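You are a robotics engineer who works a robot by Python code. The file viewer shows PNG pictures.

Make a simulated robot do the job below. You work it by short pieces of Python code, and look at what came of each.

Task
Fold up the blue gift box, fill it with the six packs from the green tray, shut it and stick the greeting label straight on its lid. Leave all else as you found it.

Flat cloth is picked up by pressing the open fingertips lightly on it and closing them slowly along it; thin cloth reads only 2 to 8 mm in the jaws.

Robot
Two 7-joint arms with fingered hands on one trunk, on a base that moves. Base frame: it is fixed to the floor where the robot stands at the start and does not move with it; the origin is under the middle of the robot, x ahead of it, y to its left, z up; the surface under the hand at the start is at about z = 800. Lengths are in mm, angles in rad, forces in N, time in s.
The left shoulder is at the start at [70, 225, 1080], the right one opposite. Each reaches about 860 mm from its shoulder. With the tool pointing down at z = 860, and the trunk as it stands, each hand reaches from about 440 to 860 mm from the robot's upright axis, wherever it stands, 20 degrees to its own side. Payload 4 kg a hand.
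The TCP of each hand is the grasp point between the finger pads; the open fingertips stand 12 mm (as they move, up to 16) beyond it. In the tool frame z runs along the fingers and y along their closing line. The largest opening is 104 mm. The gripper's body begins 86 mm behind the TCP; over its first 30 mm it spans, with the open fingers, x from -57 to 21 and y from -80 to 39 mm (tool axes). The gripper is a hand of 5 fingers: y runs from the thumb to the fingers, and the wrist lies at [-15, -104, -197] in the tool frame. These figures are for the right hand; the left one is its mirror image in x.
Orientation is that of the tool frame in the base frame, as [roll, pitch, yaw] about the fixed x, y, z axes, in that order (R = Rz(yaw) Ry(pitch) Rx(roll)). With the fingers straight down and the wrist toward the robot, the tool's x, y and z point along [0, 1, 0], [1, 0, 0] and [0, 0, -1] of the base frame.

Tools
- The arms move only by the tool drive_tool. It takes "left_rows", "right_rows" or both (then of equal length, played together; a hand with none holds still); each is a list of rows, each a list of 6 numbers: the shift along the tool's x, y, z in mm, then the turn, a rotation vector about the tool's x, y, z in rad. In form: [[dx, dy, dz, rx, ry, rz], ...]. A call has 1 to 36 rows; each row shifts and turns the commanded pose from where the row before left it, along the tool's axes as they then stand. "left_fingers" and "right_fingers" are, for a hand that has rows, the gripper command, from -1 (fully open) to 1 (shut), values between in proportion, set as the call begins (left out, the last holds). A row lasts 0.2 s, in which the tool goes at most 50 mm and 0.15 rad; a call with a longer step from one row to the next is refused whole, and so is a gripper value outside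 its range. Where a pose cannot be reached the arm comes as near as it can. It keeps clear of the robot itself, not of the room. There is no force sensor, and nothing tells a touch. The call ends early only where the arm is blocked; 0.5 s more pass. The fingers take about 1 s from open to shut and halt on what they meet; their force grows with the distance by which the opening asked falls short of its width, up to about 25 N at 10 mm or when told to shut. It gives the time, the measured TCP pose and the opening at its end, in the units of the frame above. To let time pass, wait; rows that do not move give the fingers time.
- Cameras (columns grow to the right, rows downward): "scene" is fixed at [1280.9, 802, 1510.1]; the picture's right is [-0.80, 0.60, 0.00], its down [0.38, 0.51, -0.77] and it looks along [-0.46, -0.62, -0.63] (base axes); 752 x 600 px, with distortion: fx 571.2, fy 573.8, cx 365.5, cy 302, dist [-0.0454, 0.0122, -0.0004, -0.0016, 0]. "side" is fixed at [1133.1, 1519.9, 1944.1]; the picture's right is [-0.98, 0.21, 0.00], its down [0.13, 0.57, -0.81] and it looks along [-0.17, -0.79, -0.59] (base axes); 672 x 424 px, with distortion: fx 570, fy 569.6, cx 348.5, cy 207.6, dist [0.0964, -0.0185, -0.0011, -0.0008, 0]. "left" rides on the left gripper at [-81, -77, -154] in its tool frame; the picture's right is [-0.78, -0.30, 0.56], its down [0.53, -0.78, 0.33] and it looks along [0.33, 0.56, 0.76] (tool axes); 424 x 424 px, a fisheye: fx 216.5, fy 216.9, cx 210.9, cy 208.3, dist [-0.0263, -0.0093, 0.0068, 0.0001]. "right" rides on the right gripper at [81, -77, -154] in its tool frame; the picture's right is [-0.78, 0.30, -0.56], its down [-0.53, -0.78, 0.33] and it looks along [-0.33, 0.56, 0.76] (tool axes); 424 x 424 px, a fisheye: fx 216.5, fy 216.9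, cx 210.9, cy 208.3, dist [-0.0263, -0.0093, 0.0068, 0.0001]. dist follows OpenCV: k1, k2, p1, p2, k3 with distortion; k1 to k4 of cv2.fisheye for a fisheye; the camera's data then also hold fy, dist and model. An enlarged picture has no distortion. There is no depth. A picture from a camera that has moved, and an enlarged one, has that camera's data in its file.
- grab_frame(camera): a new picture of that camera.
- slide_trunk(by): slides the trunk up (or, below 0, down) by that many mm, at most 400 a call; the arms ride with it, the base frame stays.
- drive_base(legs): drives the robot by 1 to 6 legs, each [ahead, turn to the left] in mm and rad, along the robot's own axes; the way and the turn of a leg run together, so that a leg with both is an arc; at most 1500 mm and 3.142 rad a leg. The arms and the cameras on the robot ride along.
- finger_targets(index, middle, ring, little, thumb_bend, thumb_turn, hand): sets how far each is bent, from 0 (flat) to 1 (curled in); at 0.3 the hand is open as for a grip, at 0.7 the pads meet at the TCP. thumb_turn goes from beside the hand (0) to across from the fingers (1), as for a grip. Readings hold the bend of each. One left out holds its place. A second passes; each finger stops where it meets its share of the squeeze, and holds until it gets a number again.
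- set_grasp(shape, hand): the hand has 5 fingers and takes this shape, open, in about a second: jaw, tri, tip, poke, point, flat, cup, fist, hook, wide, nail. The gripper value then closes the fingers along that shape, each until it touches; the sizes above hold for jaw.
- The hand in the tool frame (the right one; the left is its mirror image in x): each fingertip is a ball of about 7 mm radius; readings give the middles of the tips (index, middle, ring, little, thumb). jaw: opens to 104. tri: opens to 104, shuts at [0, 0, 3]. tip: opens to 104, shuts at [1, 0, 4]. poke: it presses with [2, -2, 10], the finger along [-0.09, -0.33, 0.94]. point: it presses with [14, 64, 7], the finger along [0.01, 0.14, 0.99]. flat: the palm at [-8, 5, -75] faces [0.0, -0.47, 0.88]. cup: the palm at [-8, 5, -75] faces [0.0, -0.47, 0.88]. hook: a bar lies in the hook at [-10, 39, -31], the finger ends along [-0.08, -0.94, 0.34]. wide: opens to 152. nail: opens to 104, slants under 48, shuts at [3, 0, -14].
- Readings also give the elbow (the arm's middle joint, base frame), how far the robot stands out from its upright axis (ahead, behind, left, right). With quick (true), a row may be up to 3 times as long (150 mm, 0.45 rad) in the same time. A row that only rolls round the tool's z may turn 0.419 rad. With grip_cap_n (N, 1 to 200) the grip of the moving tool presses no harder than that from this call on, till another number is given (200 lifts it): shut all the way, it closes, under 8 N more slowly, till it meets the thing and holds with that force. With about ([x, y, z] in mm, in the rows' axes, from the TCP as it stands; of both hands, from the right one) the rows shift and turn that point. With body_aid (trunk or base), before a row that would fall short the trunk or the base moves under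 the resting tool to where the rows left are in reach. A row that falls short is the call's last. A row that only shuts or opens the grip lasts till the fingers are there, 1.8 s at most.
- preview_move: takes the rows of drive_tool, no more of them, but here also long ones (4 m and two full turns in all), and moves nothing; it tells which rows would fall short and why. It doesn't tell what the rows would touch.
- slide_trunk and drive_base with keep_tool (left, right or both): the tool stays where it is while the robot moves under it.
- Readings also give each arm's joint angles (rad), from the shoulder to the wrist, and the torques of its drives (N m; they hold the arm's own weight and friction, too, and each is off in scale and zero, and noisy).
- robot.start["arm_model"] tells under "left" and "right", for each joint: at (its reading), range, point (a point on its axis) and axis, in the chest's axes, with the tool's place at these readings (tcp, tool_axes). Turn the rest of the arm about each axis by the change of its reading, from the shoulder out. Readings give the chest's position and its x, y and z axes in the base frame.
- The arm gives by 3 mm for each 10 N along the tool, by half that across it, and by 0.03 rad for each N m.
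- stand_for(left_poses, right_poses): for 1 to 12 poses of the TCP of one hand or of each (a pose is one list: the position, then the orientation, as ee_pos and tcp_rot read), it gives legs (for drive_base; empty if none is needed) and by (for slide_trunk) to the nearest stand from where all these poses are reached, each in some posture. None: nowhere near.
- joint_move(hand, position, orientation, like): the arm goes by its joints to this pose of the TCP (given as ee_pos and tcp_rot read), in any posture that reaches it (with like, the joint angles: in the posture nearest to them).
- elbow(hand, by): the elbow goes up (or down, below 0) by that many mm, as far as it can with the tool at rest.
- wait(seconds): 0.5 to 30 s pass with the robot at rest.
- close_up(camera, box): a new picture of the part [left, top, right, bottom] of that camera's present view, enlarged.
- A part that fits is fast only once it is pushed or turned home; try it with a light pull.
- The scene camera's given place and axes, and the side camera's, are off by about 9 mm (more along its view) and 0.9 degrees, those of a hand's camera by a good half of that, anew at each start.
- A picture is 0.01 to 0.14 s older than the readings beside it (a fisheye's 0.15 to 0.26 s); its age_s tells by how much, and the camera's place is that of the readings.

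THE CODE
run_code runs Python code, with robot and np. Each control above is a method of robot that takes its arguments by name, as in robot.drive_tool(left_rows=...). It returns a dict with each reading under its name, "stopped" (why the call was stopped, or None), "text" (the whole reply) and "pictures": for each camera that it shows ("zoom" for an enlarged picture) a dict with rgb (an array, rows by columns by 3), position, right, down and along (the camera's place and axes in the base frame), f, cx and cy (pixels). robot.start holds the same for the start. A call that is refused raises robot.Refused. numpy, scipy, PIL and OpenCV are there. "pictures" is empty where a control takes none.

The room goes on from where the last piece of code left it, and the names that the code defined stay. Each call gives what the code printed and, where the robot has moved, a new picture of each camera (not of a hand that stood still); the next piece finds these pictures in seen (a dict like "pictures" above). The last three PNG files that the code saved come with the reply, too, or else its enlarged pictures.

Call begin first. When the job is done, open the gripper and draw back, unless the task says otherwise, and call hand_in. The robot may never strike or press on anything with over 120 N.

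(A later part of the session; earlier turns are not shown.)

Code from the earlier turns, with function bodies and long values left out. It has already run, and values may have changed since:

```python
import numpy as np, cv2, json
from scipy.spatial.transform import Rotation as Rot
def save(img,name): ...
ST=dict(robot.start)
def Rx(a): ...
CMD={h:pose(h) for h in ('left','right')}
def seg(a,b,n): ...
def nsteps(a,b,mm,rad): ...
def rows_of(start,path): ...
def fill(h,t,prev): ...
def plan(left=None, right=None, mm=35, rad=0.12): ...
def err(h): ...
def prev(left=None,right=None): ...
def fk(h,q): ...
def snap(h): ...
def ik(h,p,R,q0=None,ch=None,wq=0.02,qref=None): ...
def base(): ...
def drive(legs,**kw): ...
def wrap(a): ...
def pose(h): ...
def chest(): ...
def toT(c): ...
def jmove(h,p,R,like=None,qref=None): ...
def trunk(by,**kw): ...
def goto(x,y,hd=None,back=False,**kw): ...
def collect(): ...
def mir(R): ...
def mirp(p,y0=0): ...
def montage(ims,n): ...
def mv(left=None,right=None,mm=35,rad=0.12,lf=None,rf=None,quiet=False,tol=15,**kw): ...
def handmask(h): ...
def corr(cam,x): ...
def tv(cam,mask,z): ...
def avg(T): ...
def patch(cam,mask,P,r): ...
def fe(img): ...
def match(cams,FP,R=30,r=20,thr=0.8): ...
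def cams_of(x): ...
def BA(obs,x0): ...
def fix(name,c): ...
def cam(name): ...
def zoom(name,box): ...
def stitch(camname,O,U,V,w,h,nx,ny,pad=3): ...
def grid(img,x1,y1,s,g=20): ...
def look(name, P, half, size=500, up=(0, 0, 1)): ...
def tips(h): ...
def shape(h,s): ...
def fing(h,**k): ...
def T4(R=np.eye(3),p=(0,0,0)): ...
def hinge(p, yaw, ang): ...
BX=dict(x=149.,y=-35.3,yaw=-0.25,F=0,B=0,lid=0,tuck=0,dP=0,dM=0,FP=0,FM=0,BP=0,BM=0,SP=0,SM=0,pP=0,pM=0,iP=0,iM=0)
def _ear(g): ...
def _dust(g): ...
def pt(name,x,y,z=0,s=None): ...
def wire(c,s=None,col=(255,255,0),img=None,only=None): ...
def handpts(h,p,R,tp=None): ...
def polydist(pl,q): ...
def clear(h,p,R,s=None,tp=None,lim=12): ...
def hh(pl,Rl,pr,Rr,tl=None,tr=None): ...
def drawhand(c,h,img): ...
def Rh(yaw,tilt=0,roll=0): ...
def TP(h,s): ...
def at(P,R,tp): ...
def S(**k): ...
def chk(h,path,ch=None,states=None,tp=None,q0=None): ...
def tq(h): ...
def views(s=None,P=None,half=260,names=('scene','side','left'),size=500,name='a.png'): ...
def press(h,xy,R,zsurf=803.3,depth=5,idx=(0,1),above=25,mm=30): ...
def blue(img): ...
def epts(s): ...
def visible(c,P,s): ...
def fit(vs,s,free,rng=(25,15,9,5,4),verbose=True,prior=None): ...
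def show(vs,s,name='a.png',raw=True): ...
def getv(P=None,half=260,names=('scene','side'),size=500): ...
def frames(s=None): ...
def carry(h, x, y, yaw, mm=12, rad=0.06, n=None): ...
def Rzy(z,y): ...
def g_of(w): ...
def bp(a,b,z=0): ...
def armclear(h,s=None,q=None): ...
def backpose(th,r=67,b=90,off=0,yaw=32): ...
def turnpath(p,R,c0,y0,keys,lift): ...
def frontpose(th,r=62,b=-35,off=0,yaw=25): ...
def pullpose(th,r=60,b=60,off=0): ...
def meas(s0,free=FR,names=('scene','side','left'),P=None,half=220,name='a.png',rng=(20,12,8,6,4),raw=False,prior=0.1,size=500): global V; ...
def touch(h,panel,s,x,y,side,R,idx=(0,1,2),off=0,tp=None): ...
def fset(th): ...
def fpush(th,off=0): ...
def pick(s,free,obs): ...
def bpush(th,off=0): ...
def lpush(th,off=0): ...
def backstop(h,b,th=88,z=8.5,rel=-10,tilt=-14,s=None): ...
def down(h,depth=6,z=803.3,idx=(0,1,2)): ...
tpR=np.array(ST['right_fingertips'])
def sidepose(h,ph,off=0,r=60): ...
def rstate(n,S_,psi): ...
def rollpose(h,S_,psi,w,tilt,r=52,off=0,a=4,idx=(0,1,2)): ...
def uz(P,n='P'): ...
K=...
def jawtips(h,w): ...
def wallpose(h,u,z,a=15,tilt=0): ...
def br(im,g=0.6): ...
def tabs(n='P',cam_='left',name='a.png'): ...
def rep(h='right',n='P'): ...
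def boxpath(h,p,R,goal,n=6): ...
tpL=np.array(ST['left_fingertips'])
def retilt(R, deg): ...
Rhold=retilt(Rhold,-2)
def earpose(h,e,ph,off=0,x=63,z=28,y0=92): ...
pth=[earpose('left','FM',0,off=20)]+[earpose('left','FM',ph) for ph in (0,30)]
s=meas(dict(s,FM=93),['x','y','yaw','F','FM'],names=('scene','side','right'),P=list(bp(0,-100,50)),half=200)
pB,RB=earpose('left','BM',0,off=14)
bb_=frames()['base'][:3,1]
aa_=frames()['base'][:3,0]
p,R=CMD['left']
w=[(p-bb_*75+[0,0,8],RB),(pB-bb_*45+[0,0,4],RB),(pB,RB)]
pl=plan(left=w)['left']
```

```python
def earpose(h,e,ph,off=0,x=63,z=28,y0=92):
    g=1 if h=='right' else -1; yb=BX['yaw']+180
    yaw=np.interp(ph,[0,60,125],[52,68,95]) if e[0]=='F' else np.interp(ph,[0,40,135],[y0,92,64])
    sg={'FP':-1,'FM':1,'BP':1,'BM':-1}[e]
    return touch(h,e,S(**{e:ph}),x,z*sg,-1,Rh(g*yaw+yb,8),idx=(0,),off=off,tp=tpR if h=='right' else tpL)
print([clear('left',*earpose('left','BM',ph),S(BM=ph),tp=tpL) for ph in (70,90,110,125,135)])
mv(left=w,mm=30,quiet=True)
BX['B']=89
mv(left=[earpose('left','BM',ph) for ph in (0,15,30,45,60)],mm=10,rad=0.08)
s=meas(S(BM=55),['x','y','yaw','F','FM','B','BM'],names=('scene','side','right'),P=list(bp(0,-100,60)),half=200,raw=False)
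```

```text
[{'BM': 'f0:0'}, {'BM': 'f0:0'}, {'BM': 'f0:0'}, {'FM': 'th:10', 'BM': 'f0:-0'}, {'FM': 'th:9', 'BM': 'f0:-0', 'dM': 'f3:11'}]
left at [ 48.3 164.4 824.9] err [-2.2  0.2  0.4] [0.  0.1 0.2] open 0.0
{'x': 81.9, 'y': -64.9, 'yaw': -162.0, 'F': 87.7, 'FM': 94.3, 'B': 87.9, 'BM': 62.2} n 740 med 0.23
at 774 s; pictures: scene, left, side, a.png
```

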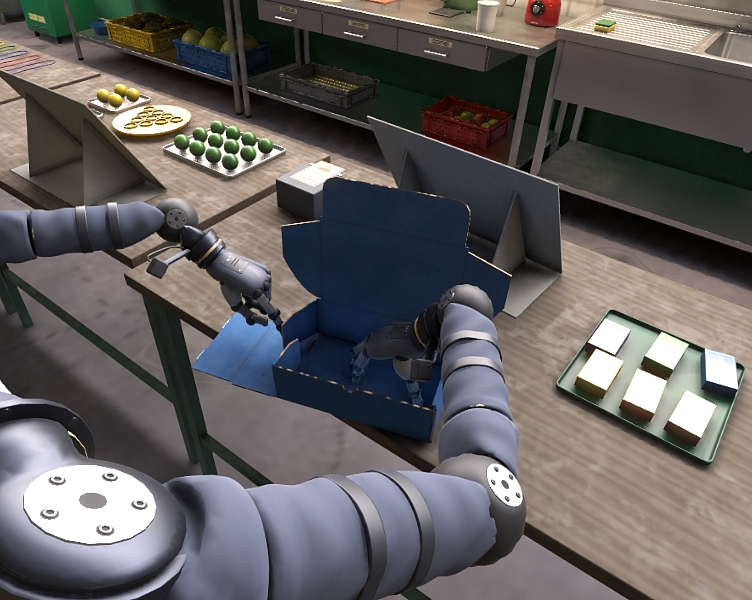

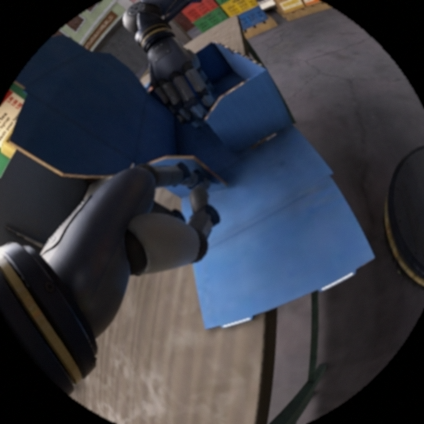

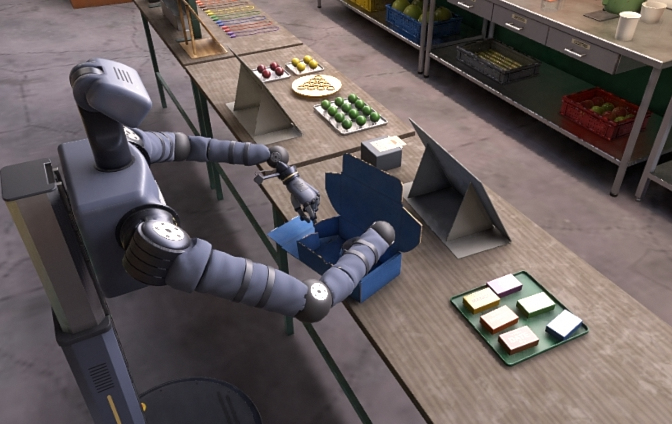

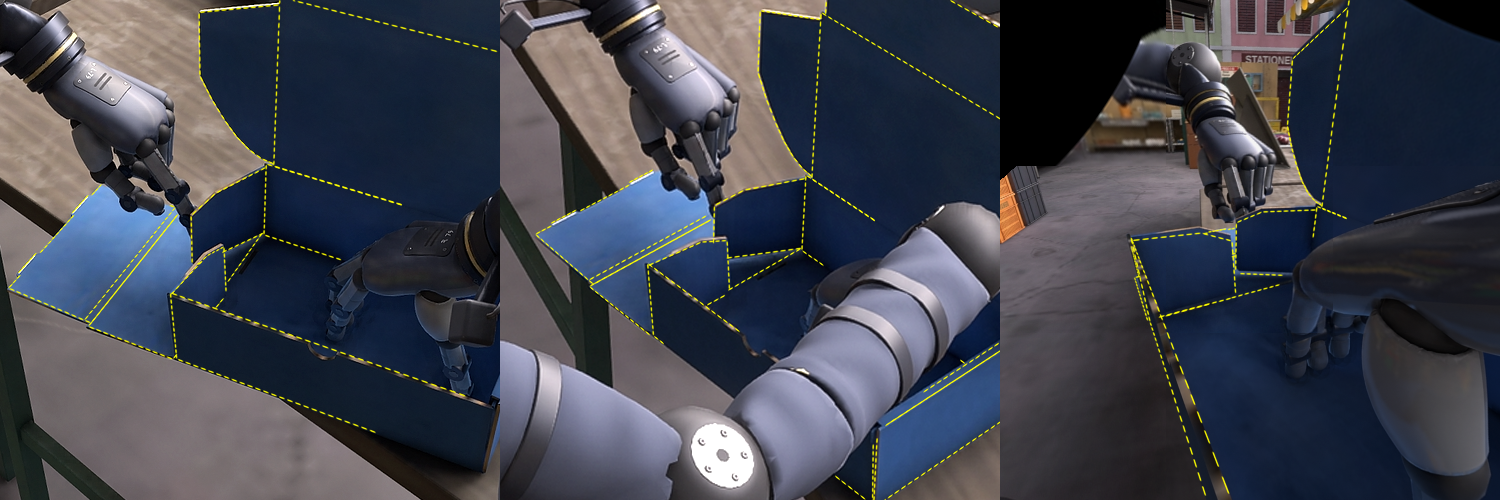

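```python
BX['B']=88
mv(left=[earpose('left','BM',ph) for ph in (75,90,105,120,129,135)],mm=10,rad=0.08)
mv(left=[earpose('left','BM',ph) for ph in (120,100)]+[earpose('left','BM',85,off=35)],mm=14,rad=0.08,quiet=True)
s=meas(S(BM=93),['x','y','yaw','F','FM','B','BM','SM'],names=('scene','side','right'),P=list(bp(0,-130,50)),half=200,raw=False)
```

```text
left at [ 50.8  84.5 827.2] err [-1.2  2.3  1.8] [0.1 0.2 0.1] open 0.0
{'x': 81.8, 'y': -64.0, 'yaw': -162.1, 'F': 87.6, 'FM': 94.4, 'B': 87.8, 'BM': 90.1, 'SM': 0.4} n 726 med 0.26
at 779 s; pictures: scene, left, side, a.png
```

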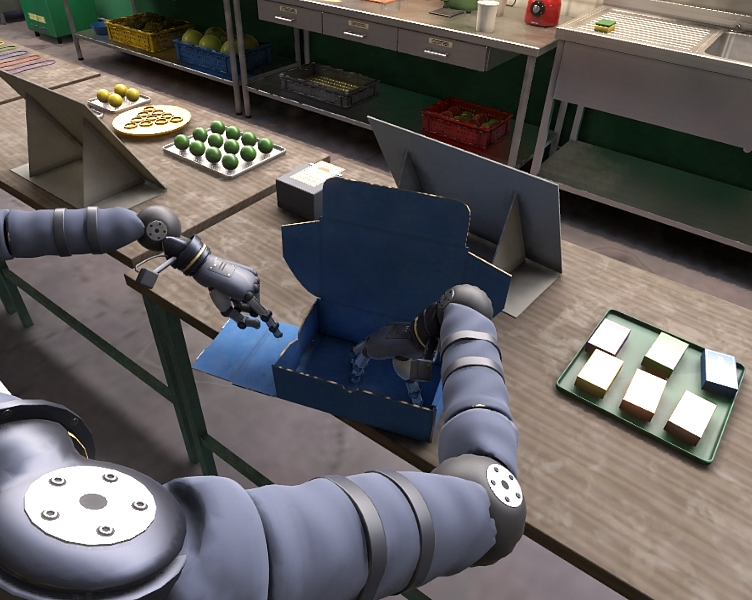

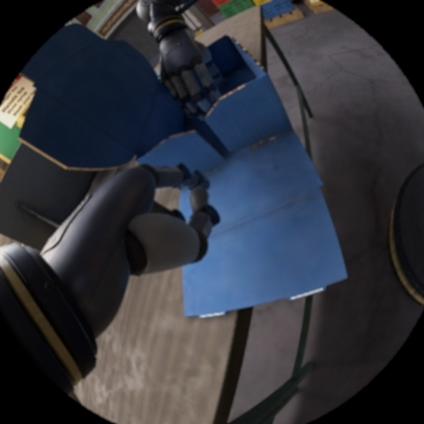

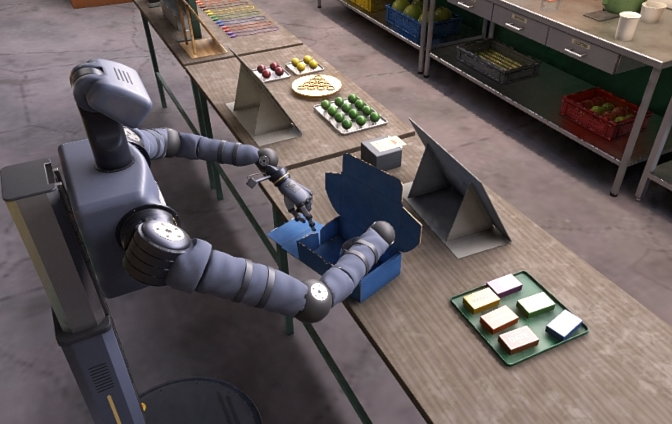

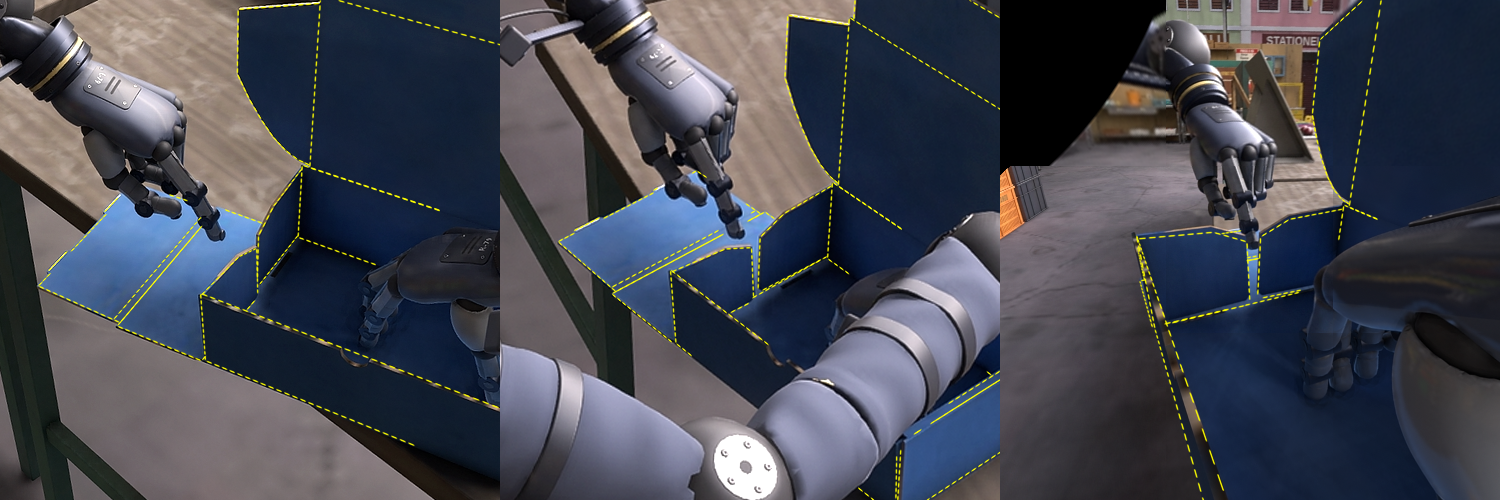

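```python
BX.update({k:s[k] for k in ('x','y','yaw','F','FM','B','BM','SM')})
p,R=CMD['left']
yb=BX['yaw']+180
mv(left=[(p-bb_*50+[0,0,30],R),([-130,270,860],Rh(yb-70,35))],mm=35,quiet=True)
shape('left','flat'); tpL=np.array(ST['left_fingertips']); print(tpL)
phs=(0,10,25,45,60,75,90)
p0,R0=sidepose('left',0,off=14)
app=[(p0-bb_*40+aa_*70+[0,0,40],R0),(p0-bb_*15+aa_*55,R0),(p0,R0)]
print([clear('left',*x,tp=tpL,lim=15) for x in plan(left=app)['left']])
chk('left',app+[sidepose('left',ph,r=58) for ph in phs],states=[S()]*3+[S(SM=ph) for ph in phs],tp=tpL)
```

```text
[[-12.4  96.6 -23.9]
 [ 12.  101.4 -14.7]
 [ 32.6  88.2 -14.6]
 [ 54.3  68.6 -30. ]
 [-42.4  56.1 -46.7]]
[{}, {}, {}, {}, {}, {}, {}, {}, {}, {'SM': 'f0:10', 'pM': 'f0:14'}]
0 p [-147.  133.  727.] q [-0.22, 0.82, -0.8, 1.58, 0.38, 0.77, 0.07] e 0 0 elb [-471.  434.  968.] {}
1 p [-125.  113.  687.] q [-0.09, 0.7, -0.88, 1.37, 0.35, 0.82, 0.1] e 0 0 elb [-445.  403.  938.] {}
2 p [-68. 116. 687.] q [0.06, 0.66, -0.93, 1.26, 0.34, 0.81, 0.19] e 0 0 elb [-405.  393.  932.] {'SM': 'f0:10'}
3 p [-68. 114. 701.] q [0.04, 0.69, -0.91, 1.33, 0.35, 0.77, 0.18] e 0 0 elb [-409.  400.  937.] {'SM': 'f0:-2', 'pM': 'f1:5', 'iM': 'f1:6'}
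4 p [-69. 118. 711.] q [0.04, 0.73, -0.91, 1.4, 0.36, 0.71, 0.19] e 0 0 elb [-410.  412.  946.] {'SM': 'f0:-1', 'pM': 'f0:6', 'iM': 'f0:9'}
5 p [-68. 122. 727.] q [0.05, 0.8, -0.92, 1.5, 0.37, 0.62, 0.21] e 0 0 elb [-408.  429.  961.] {'SM': 'f0:0', 'pM': 'f0:5', 'iM': 'f0:9'}
6 p [-60. 132. 754.] q [0.29, 0.97, -1.12, 1.62, 0.31, 0.49, 0.41] e 0 0 elb [-368.  465. 1010.] {'SM': 'f0:0', 'pM': 'f0:4', 'iM': 'f0:7'}
7 p [-50. 136. 773.] q [0.57, 1.04, -1.37, 1.66, 0.21, 0.43, 0.62] e 0 0 elb [-332.  479. 1048.] {'SM': 'f1:-0', 'pM': 'f0:7', 'iM': 'f0:10'}
8 p [-43. 133. 788.] q [0.82, 1.06, -1.6, 1.7, 0.14, 0.37, 0.77] e 0 0 elb [-303.  482. 1080.] {'SM': 'f1:-0', 'pM': 'f0:10'}
9 p [-35. 128. 801.] q [1.12, 1.03, -1.88, 1.72, 0.12, 0.33, 0.88] e 0 0 elb [-268.  477. 1114.] {'FM': 'f1:6', 'SM': 'f1:-0'}
at 782 s; pictures: scene, left, side
```

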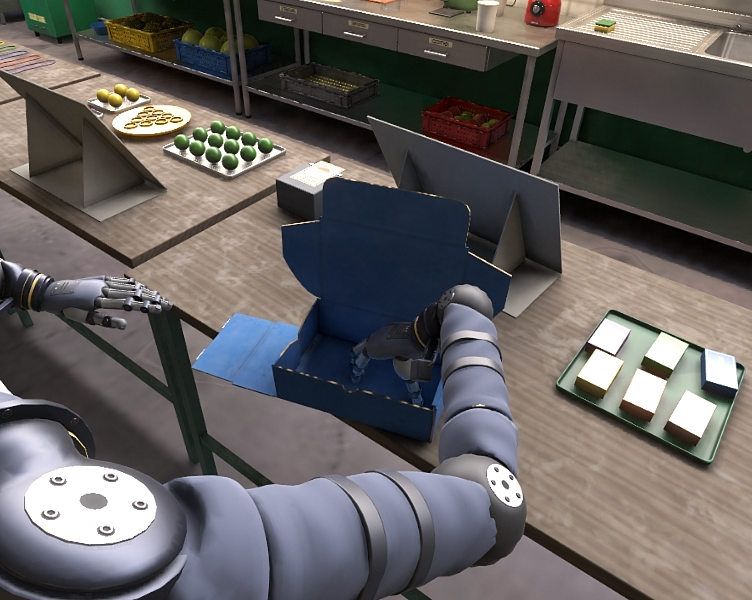

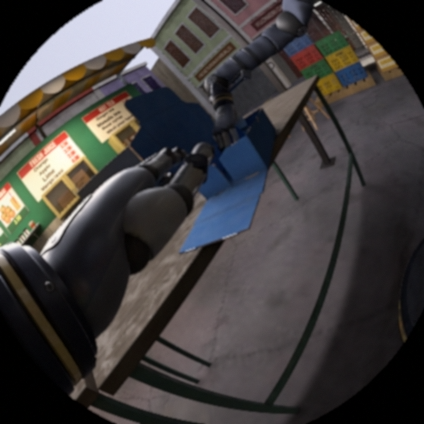

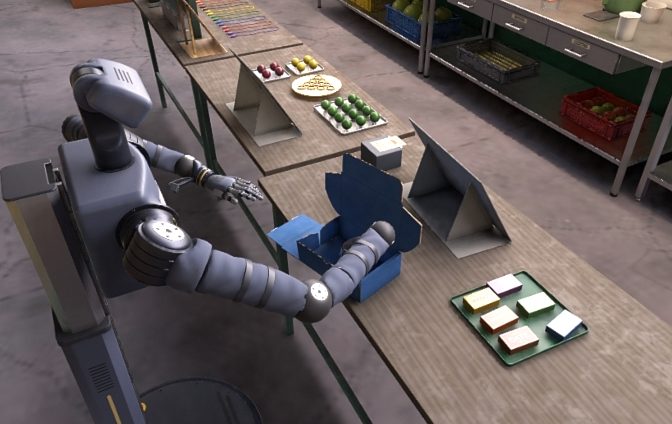

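```python
mv(left=app,mm=30,quiet=True); print(tips('left'), ST['left_joint angles'])
mv(left=[sidepose('left',ph,r=58) for ph in (0,10,25,35,45)],mm=7,rad=0.06)
s=meas(S(SM=42),['x','y','yaw','F','FM','B','BM','SM'],names=('scene','side','right'),P=list(bp(0,-130,50)),half=200,raw=False)
```

```text
[[ -52.1   84.1  781.7]
 [ -29.    93.4  787.5]
 [ -20.4  115.3  782.7]
 [ -21.8  147.3  770.6]
 [-102.5   91.5  760.7]] [-0.208, 0.26, -0.126, 1.279, 2.386, -0.899, -2.309]
left at [-61.2 133.2 755.5] err [-1.6  0.8  1.1] [-0.3 -0.   0.4] open 0.0
{'x': 83.2, 'y': -63.7, 'yaw': -162.6, 'F': 87.9, 'FM': 94.1, 'B': 87.9, 'BM': 90.2, 'SM': 54.5} n 788 med 0.25
at 788 s; pictures: scene, left, side, a.png
```

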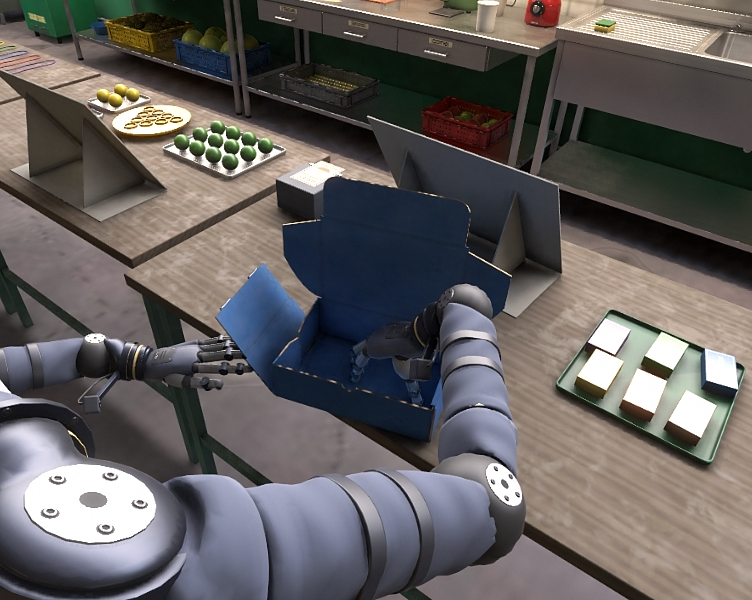

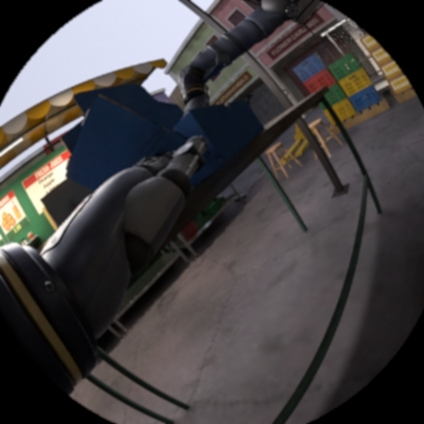

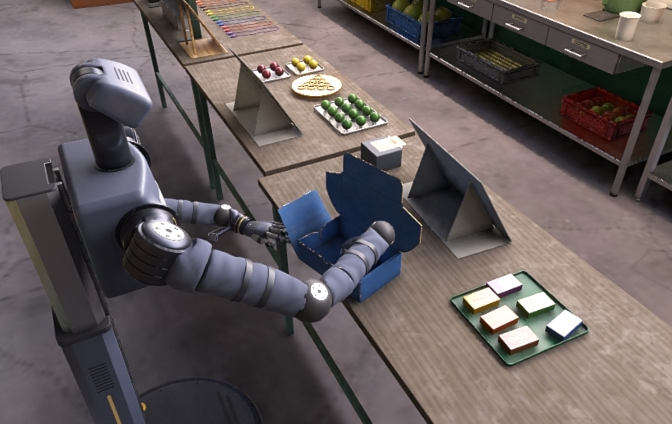

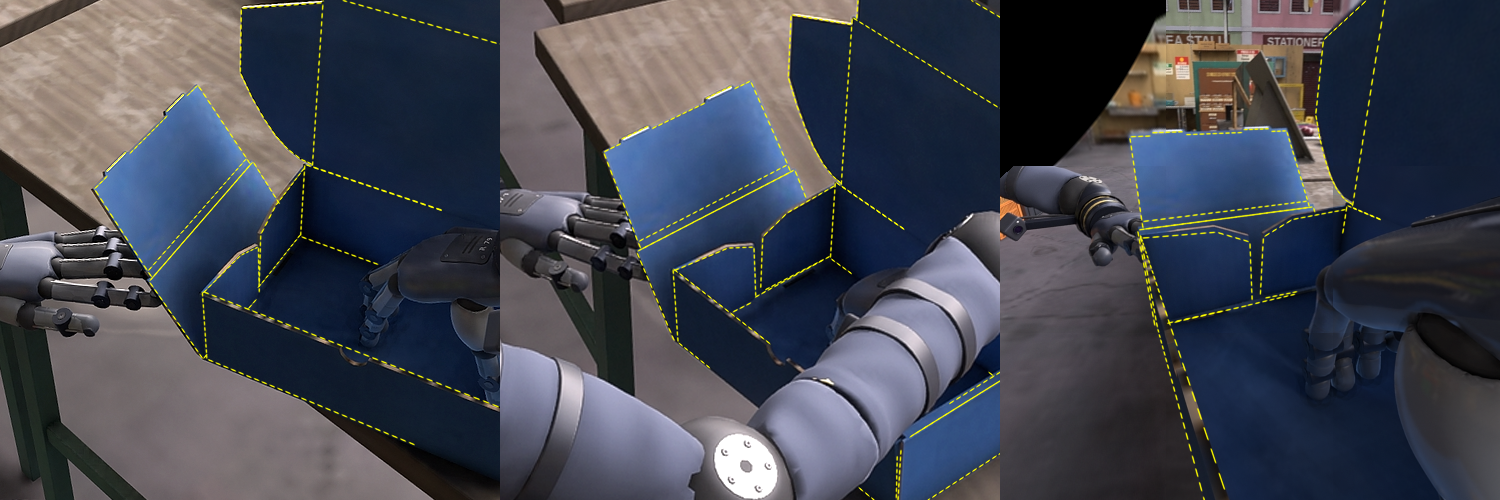

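```python
BX.update({k:s[k] for k in ('x','y','yaw','F','FM','B','BM')})
mv(left=[sidepose('left',ph,r=56) for ph in (55,65,75,84)],mm=7,rad=0.06); print(ST['left_joint angles'])
s=meas(S(SM=87),['x','y','yaw','F','FM','B','BM','SM'],names=('scene','side','right'),P=list(bp(0,-110,70)),half=200,raw=False)
```

```text
left at [-36.8 133.1 793.7] err [-1.3  2.  -0.4] [-0.1  0.2  0.2] open 0.0
[0.201, 0.85, -0.62, 1.707, 1.955, -0.661, -1.332]
{'x': 82.6, 'y': -63.3, 'yaw': -162.6, 'F': 88.1, 'FM': 94.1, 'B': 87.8, 'BM': 89.7, 'SM': 88.5} n 919 med 0.77
at 791 s; pictures: scene, left, side, a.png
```

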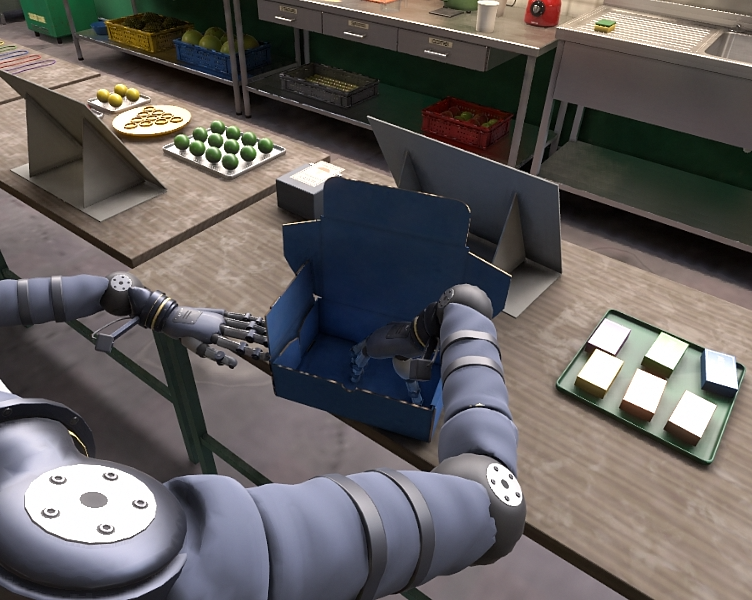

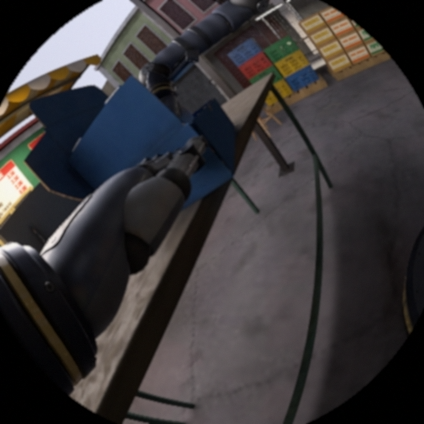

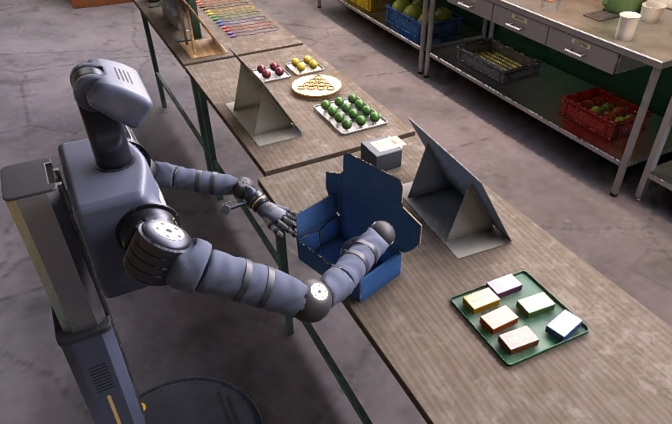

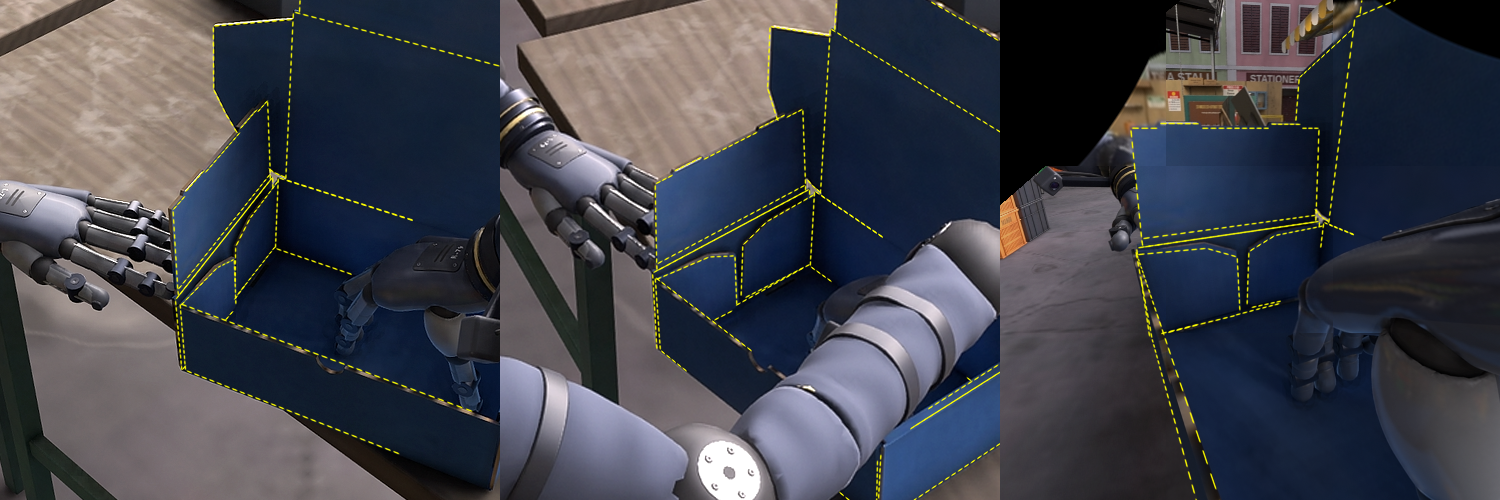

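```python
BX.update({k:s[k] for k in ('x','y','yaw','F','FM','B','BM')}); BX['SM']=65
bb_=frames()['base'][:3,1]; aa_=frames()['base'][:3,0]
mv(left=[sidepose('left',ph,r=56) for ph in (72,58,46)],mm=14,quiet=True)
p,R=CMD['left']
mv(left=[(p-bb_*85+[0,0,25],R),(p-bb_*100+[-10,0,135],R)],mm=35,quiet=True)
shape('left','jaw')
p1,R1=rollpose('left',65,0,55,42,off=45)
mv(left=[(p1,R1)],mm=35,lf=g_of(55))
s=meas(S(SM=63),['x','y','yaw','F','FM','B','BM','SM'],names=('scene','side','right'),P=list(bp(0,-110,70)),half=200,raw=False)
BX.update({k:s[k] for k in ('x','y','yaw','F','FM','B','BM','SM')})
q=np.array(ST['left_joint angles']); print(q)
for S_,psi,w,t in K[1:]:
    p,R=rollpose('left',S_,psi,w,t); tp=jawtips('left',w)
    q,e1,e2,el=ik('left',p,R,q0=q)
    print(S_,psi,np.round(p),'tip',uz(p+R@tp[1],'M')[0],'th',uz(p+R@tp[4],'M')[0],'e %.0f %.0f'%(e1,e2),np.round(q,2),clear('left',p,R,rstate('M',S_,psi),tp,lim=8),hh(p,R,*pose('right'),tl=tp)[0])
```

```text
left at [-12.1 185.2 881.9] err [-1.2  0.6 -0.3] [-0.1  0.1 -0.2] open 53.9
{'x': 83.0, 'y': -63.2, 'yaw': -162.6, 'F': 87.9, 'FM': 94.2, 'B': 87.9, 'BM': 90.5, 'SM': 51.9} n 817 med 0.26
[ 0.2  0.9 -0.4  1.6  2.3 -1.  -1.5]
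70 0 [  5. 136. 908.] tip [  3.9 -55.1 124.3] th [  15.6 -110.6   80.5] e 0 0 [ 0.2  0.5 -0.   1.7  1.7 -1.3 -1.2] {'iM': 'f1:-3'} 162
90 0 [ 18.  94. 923.] tip [  3.9  -8.5 135.8] th [ 15.6 -69.5 100.1] e 0 0 [ 0.4  0.5 -0.3  1.7  1.6 -1.2 -1. ] {'iM': 'f2:-0'} 124
90 30 [ 26.  68. 923.] tip [  3.9  20.2 133.2] th [ 15.6 -43.1 101.9] e 0 0 [ 0.5  0.5 -0.4  1.7  1.5 -1.1 -0.8] {'iM': 'f1:0'} 96
90 60 [ 33.  45. 909.] tip [  3.9  44.3 117. ] th [ 15.6 -21.1  90.1] e 0 0 [ 0.5  0.5 -0.5  1.7  1.4 -1.1 -0.8] {'iM': 'f1:0'} 68
90 90 [ 37.  33. 886.] tip [ 3.9 57.5 90.8] th [15.6 -9.6 68.6] e 0 0 [ 0.6  0.5 -0.6  1.6  1.4 -1.1 -0.8] {'SM': 'th:1', 'pM': 'th:5', 'iM': 'f1:-0'} 46
90 120 [ 36.  35. 860.] tip [ 3.9 56.3 61.8] th [ 15.6 -12.7  46.7] e 0 0 [ 0.6  0.5 -0.7  1.6  1.3 -1.1 -0.7] {'SM': 'th:4', 'iM': 'f0:-0'} 37
90 150 [ 34.  43. 841.] tip [ 3.9 41.5 37.4] th [ 15.6 -15.3  31.7] e 0 0 [ 0.7  0.5 -0.8  1.6  1.2 -1.1 -0.7] {'SM': 'th:6', 'iM': 'f0:-0'} 44
90 165 [ 32.  48. 835.] tip [ 3.9 30.1 29.8] th [ 15.6 -14.5  29.2] e 0 0 [ 0.7  0.5 -0.8  1.6  1.2 -1.2 -0.6] {'SM': 'th:6', 'iM': 'f0:0'} 52
90 180 [ 30.  55. 833.] tip [ 3.9 16.9 25.4] th [ 15.6 -15.9  28.1] e 0 0 [ 0.7  0.5 -0.8  1.6  1.2 -1.2 -0.6] {'FM': 'f0:-0', 'BM': 'f2:8', 'SM': 'f0:7', 'iM': 'f0:-0'} 58
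at 796 s; pictures: scene, left, side, a.png
```

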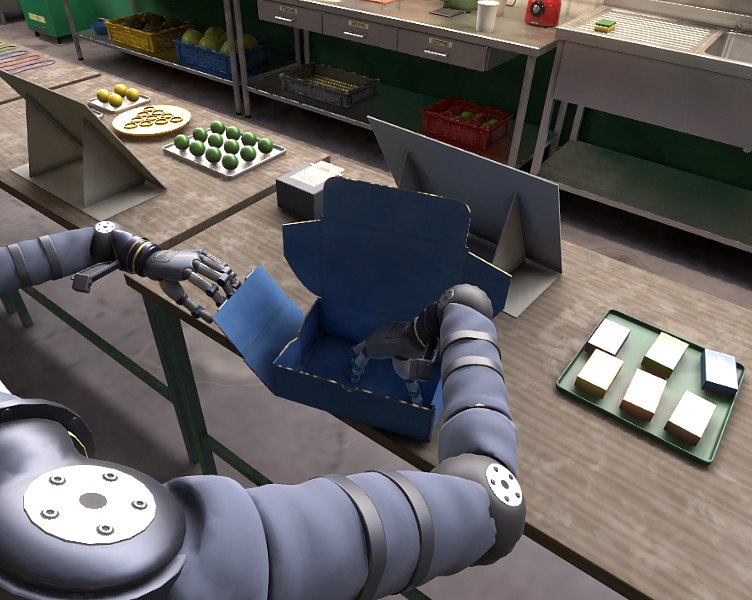

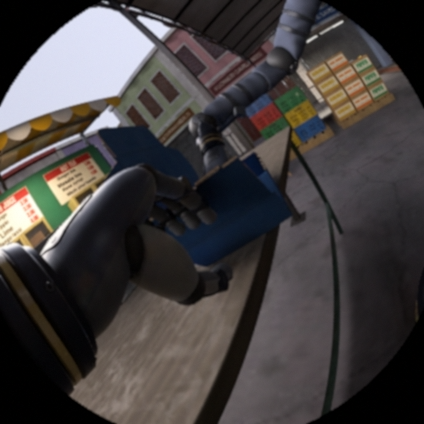

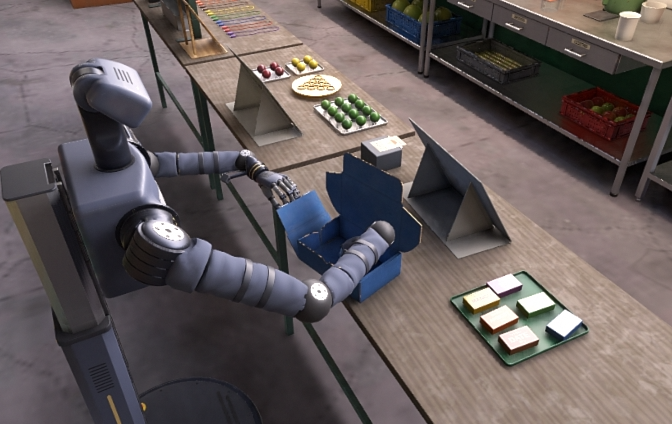

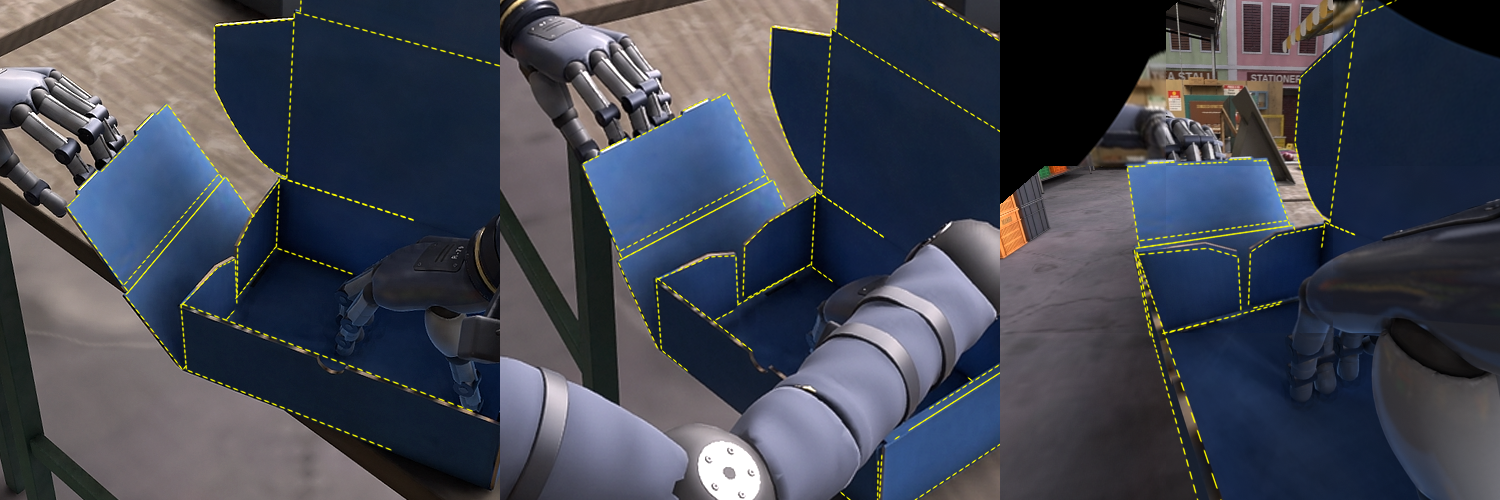

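```python
path=[rollpose('left',54,0,55,44,off=5),rollpose('left',66,0,55,40),rollpose('left',78,0,55,36),rollpose('left',90,0,55,32),rollpose('left',90,30,55,28),rollpose('left',90,60,55,24)]
mv(left=path,mm=9,rad=0.05,quiet=True)
s=meas(rstate('M',90,57),['x','y','yaw','SM','iM'],names=('scene','side','right'),P=list(bp(0,-100,70)),half=150,raw=False,name='b.png')
ok=abs(s['SM']-90)<6 and abs(s['yaw']-BX['yaw'])<2 and np.hypot(s['x']-BX['x'],s['y']-BX['y'])<4
if ok:
    mv(left=[rollpose('left',90,75,55,22),rollpose('left',90,90,55,20),rollpose('left',90,105,55,17),rollpose('left',90,120,55,14)],mm=7,rad=0.05)
    print(uz(tips('left'),'M'))
    s=meas(rstate('M',90,117),['x','y','yaw','SM','iM','F','B'],names=('scene','side','right'),P=list(bp(0,-100,70)),half=150,raw=False)
```

```text
{'x': 82.2, 'y': -62.5, 'yaw': -162.9, 'SM': 90.3, 'iM': 23.2} n 635 med 0.72
left at [ 35.4  35.5 861.2] err [-1.   0.3  0.9] [-0.2  0.1  0.1] open 55.1
[[ 22.1  55.2  63.1]
 [  5.8  55.4  62.8]
 [-12.   53.7  66.3]
 [-26.4  52.   78.6]
 [ 16.3 -13.4  46.5]]
{'x': 81.5, 'y': -61.8, 'yaw': -163.2, 'SM': 90.9, 'iM': 44.0, 'F': 88.3, 'B': 87.8} n 427 med 0.55
at 803 s; pictures: scene, left, side, b.png, a.png
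```

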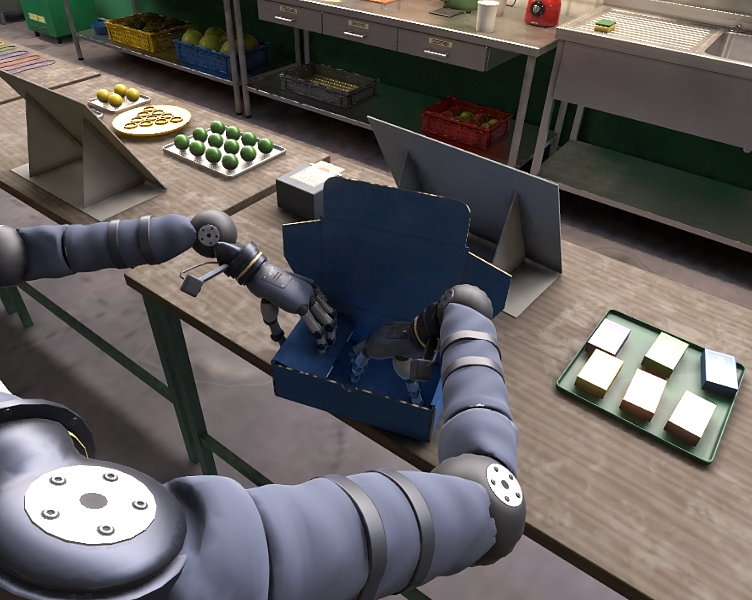

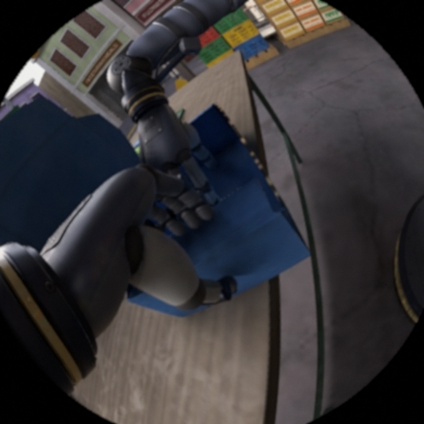

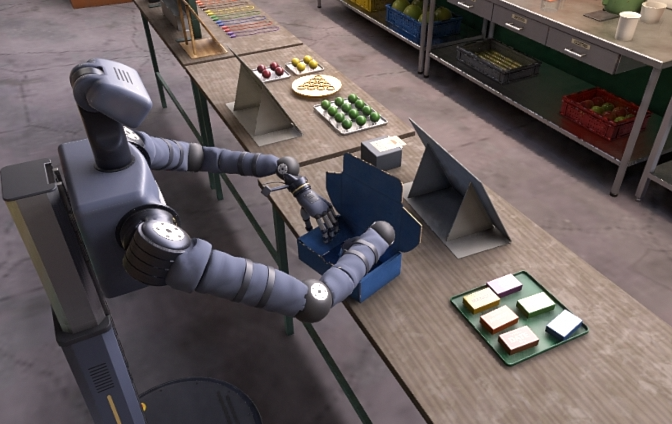

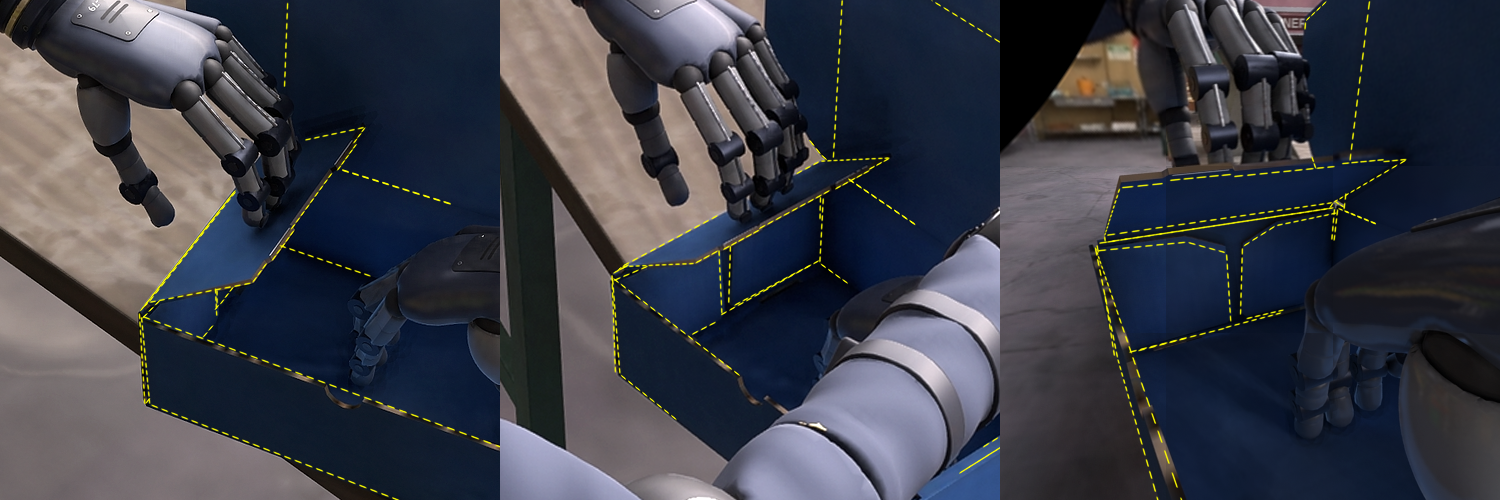

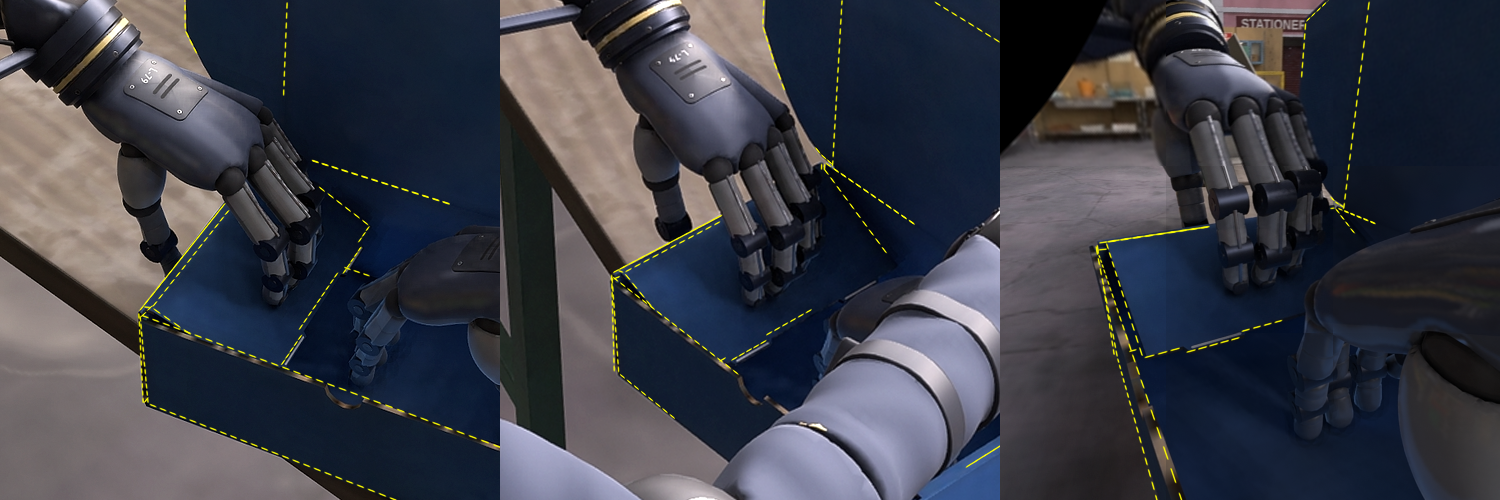

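```python
BX.update({k:s[k] for k in ('x','y','yaw','F','B')})
for psi,w,t,r in [(132,50,12,53),(143,44,10,55),(152,38,7,58),(160,33,3,62)]:
    mv(left=[rollpose('left',90,psi,w,t,r=r)],mm=6,rad=0.05,lf=g_of(w),quiet=True); rep('left','M')
mv(left=[wallpose('left',12,15,14.5,0)],mm=4,quiet=True); rep('left','M')
mv(left=[wallpose('left',9,15,14.5,0)]*6,mm=4,lf=1,grip_cap_n=200,quiet=True); rep('left','M')
mv(left=[wallpose('left',6,15,14.5,0)]*5,mm=4,quiet=True); rep('left','M')
A=look('scene',bp(0,-110,35),90,500); B=look('right',bp(43,-115,3),35,500); C=look('side',bp(0,-110,35),90,500)
save(np.hstack([br(v['rgb']) for v in (A,B,C)]),'a.png')
```

```text
open 50.4 [[20.3, 51.0, 54.2], [3.9, 51.1, 55.1], [-13.3, 51.4, 57.3], [14.3, -12.4, 40.5]] [0.51, 0.5, 0.51, 0.51, 0.51, 1.0]
 open 40.2 [[21.8, 43.9, 42.3], [5.1, 44.9, 42.0], [-11.1, 41.9, 45.6], [16.1, -8.5, 33.1]] [0.54, 0.53, 0.55, 0.57, 0.57, 1.0]
 open 35.3 [[22.4, 38.6, 34.6], [5.0, 40.0, 34.3], [-11.9, 38.9, 38.6], [16.4, -8.4, 29.2]] [0.56, 0.55, 0.56, 0.59, 0.58, 1.0]
 open 30.5 [[20.9, 33.5, 27.4], [3.8, 34.0, 26.6], [-12.5, 34.8, 30.6], [14.3, -6.6, 26.7]] [0.6, 0.59, 0.59, 0.6, 0.6, 1.0]
 open 35.1 [[21.7, 36.3, 13.4], [4.5, 35.4, 12.5], [-12.2, 36.6, 17.5], [15.8, -13.0, 13.6]] [0.57, 0.57, 0.57, 0.58, 0.57, 1.0]
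 open 26.0 [[21.2, 28.0, 12.0], [3.7, 28.8, 11.6], [-12.1, 28.5, 14.9], [15.2, -6.1, 13.5]] [0.59, 0.59, 0.6, 0.62, 0.63, 1.0]
 open 21.1 [[21.9, 21.6, 12.9], [5.7, 21.4, 12.7], [-12.0, 21.2, 16.5], [15.7, -7.6, 14.1]] [0.62, 0.61, 0.62, 0.63, 0.65, 1.0]
at 811 s; pictures: scene, left, side, a.png
```

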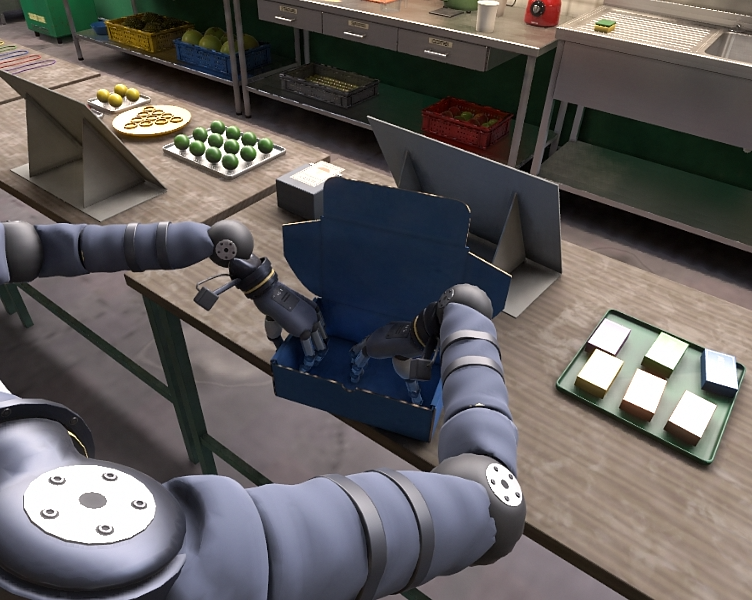

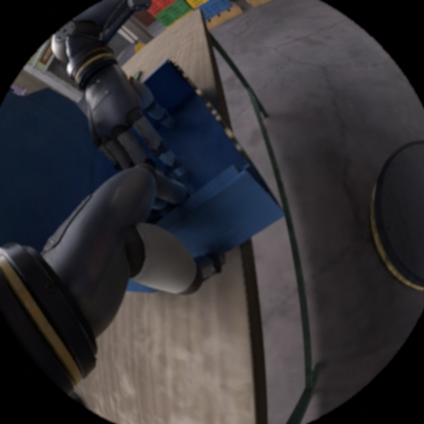

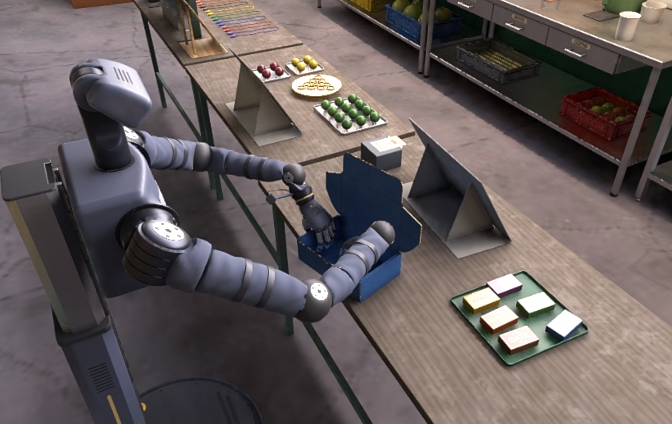

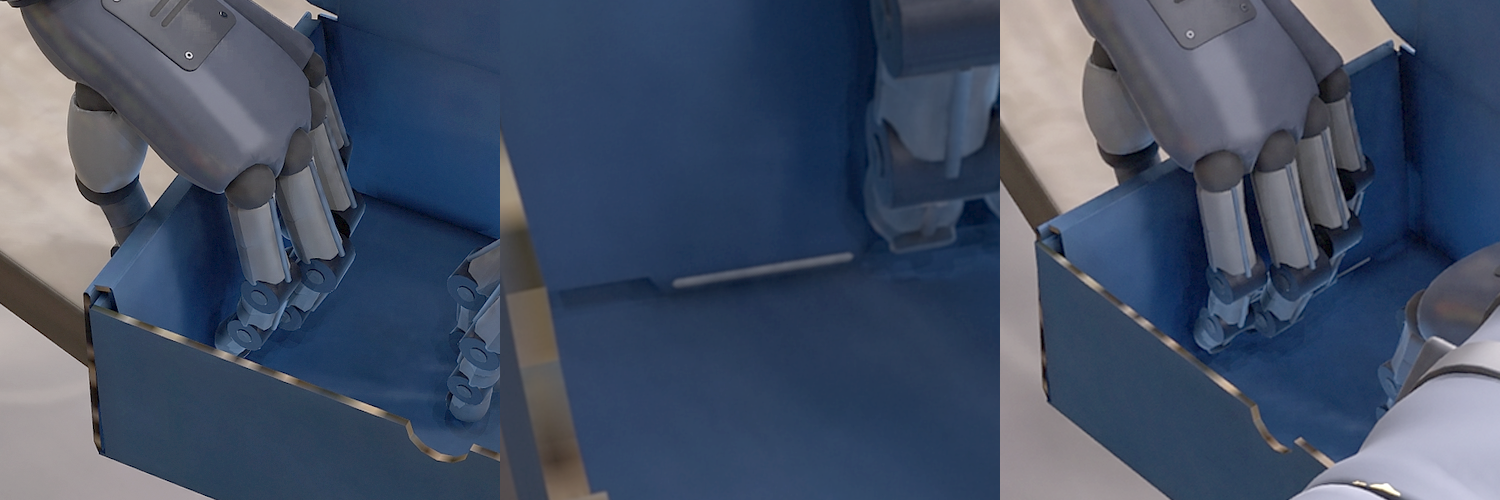

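```python
for i,(u,z,g) in enumerate([(6,15,1),(5,17,1),(6,14,g_of(30)),(5,14,1),(4,15,1)]):
    mv(left=[wallpose('left',u,z,14.5,0)]*4,mm=4,lf=g,quiet=True); rep('left','M')
    if ST['left_opening']<10: break
def tabsM():
    A=look('scene',bp(0,-110,35),90,500); B=look('right',bp(43,-115,3),35,500); C=look('side',bp(0,-110,35),90,500)
    save(np.hstack([br(v['rgb']) for v in (A,B,C)]),'a.png')
tabsM()
```

```text
open 18.2 [[22.1, 19.2, 11.8], [3.7, 19.7, 12.7], [-11.6, 19.7, 14.6], [15.4, -2.8, 12.9]] [0.64, 0.64, 0.64, 0.64, 0.66, 1.0]
 open 12.5 [[22.3, 16.1, 11.5], [4.2, 16.8, 11.7], [-12.3, 16.8, 15.4], [15.5, -2.9, 14.2]] [0.66, 0.65, 0.65, 0.64, 0.68, 1.0]
 open 29.8 [[20.5, 26.6, 11.9], [3.0, 27.0, 11.7], [-13.9, 27.1, 14.8], [14.1, -18.1, 12.1]] [0.58, 0.59, 0.59, 0.59, 0.58, 1.0]
 open 7.6 [[19.3, 16.0, 10.7], [2.4, 14.6, 10.3], [-14.5, 16.0, 13.8], [13.9, -2.6, 11.7]] [0.67, 0.67, 0.67, 0.69, 0.7, 1.0]
at 817 s; pictures: scene, left, side, a.png
```

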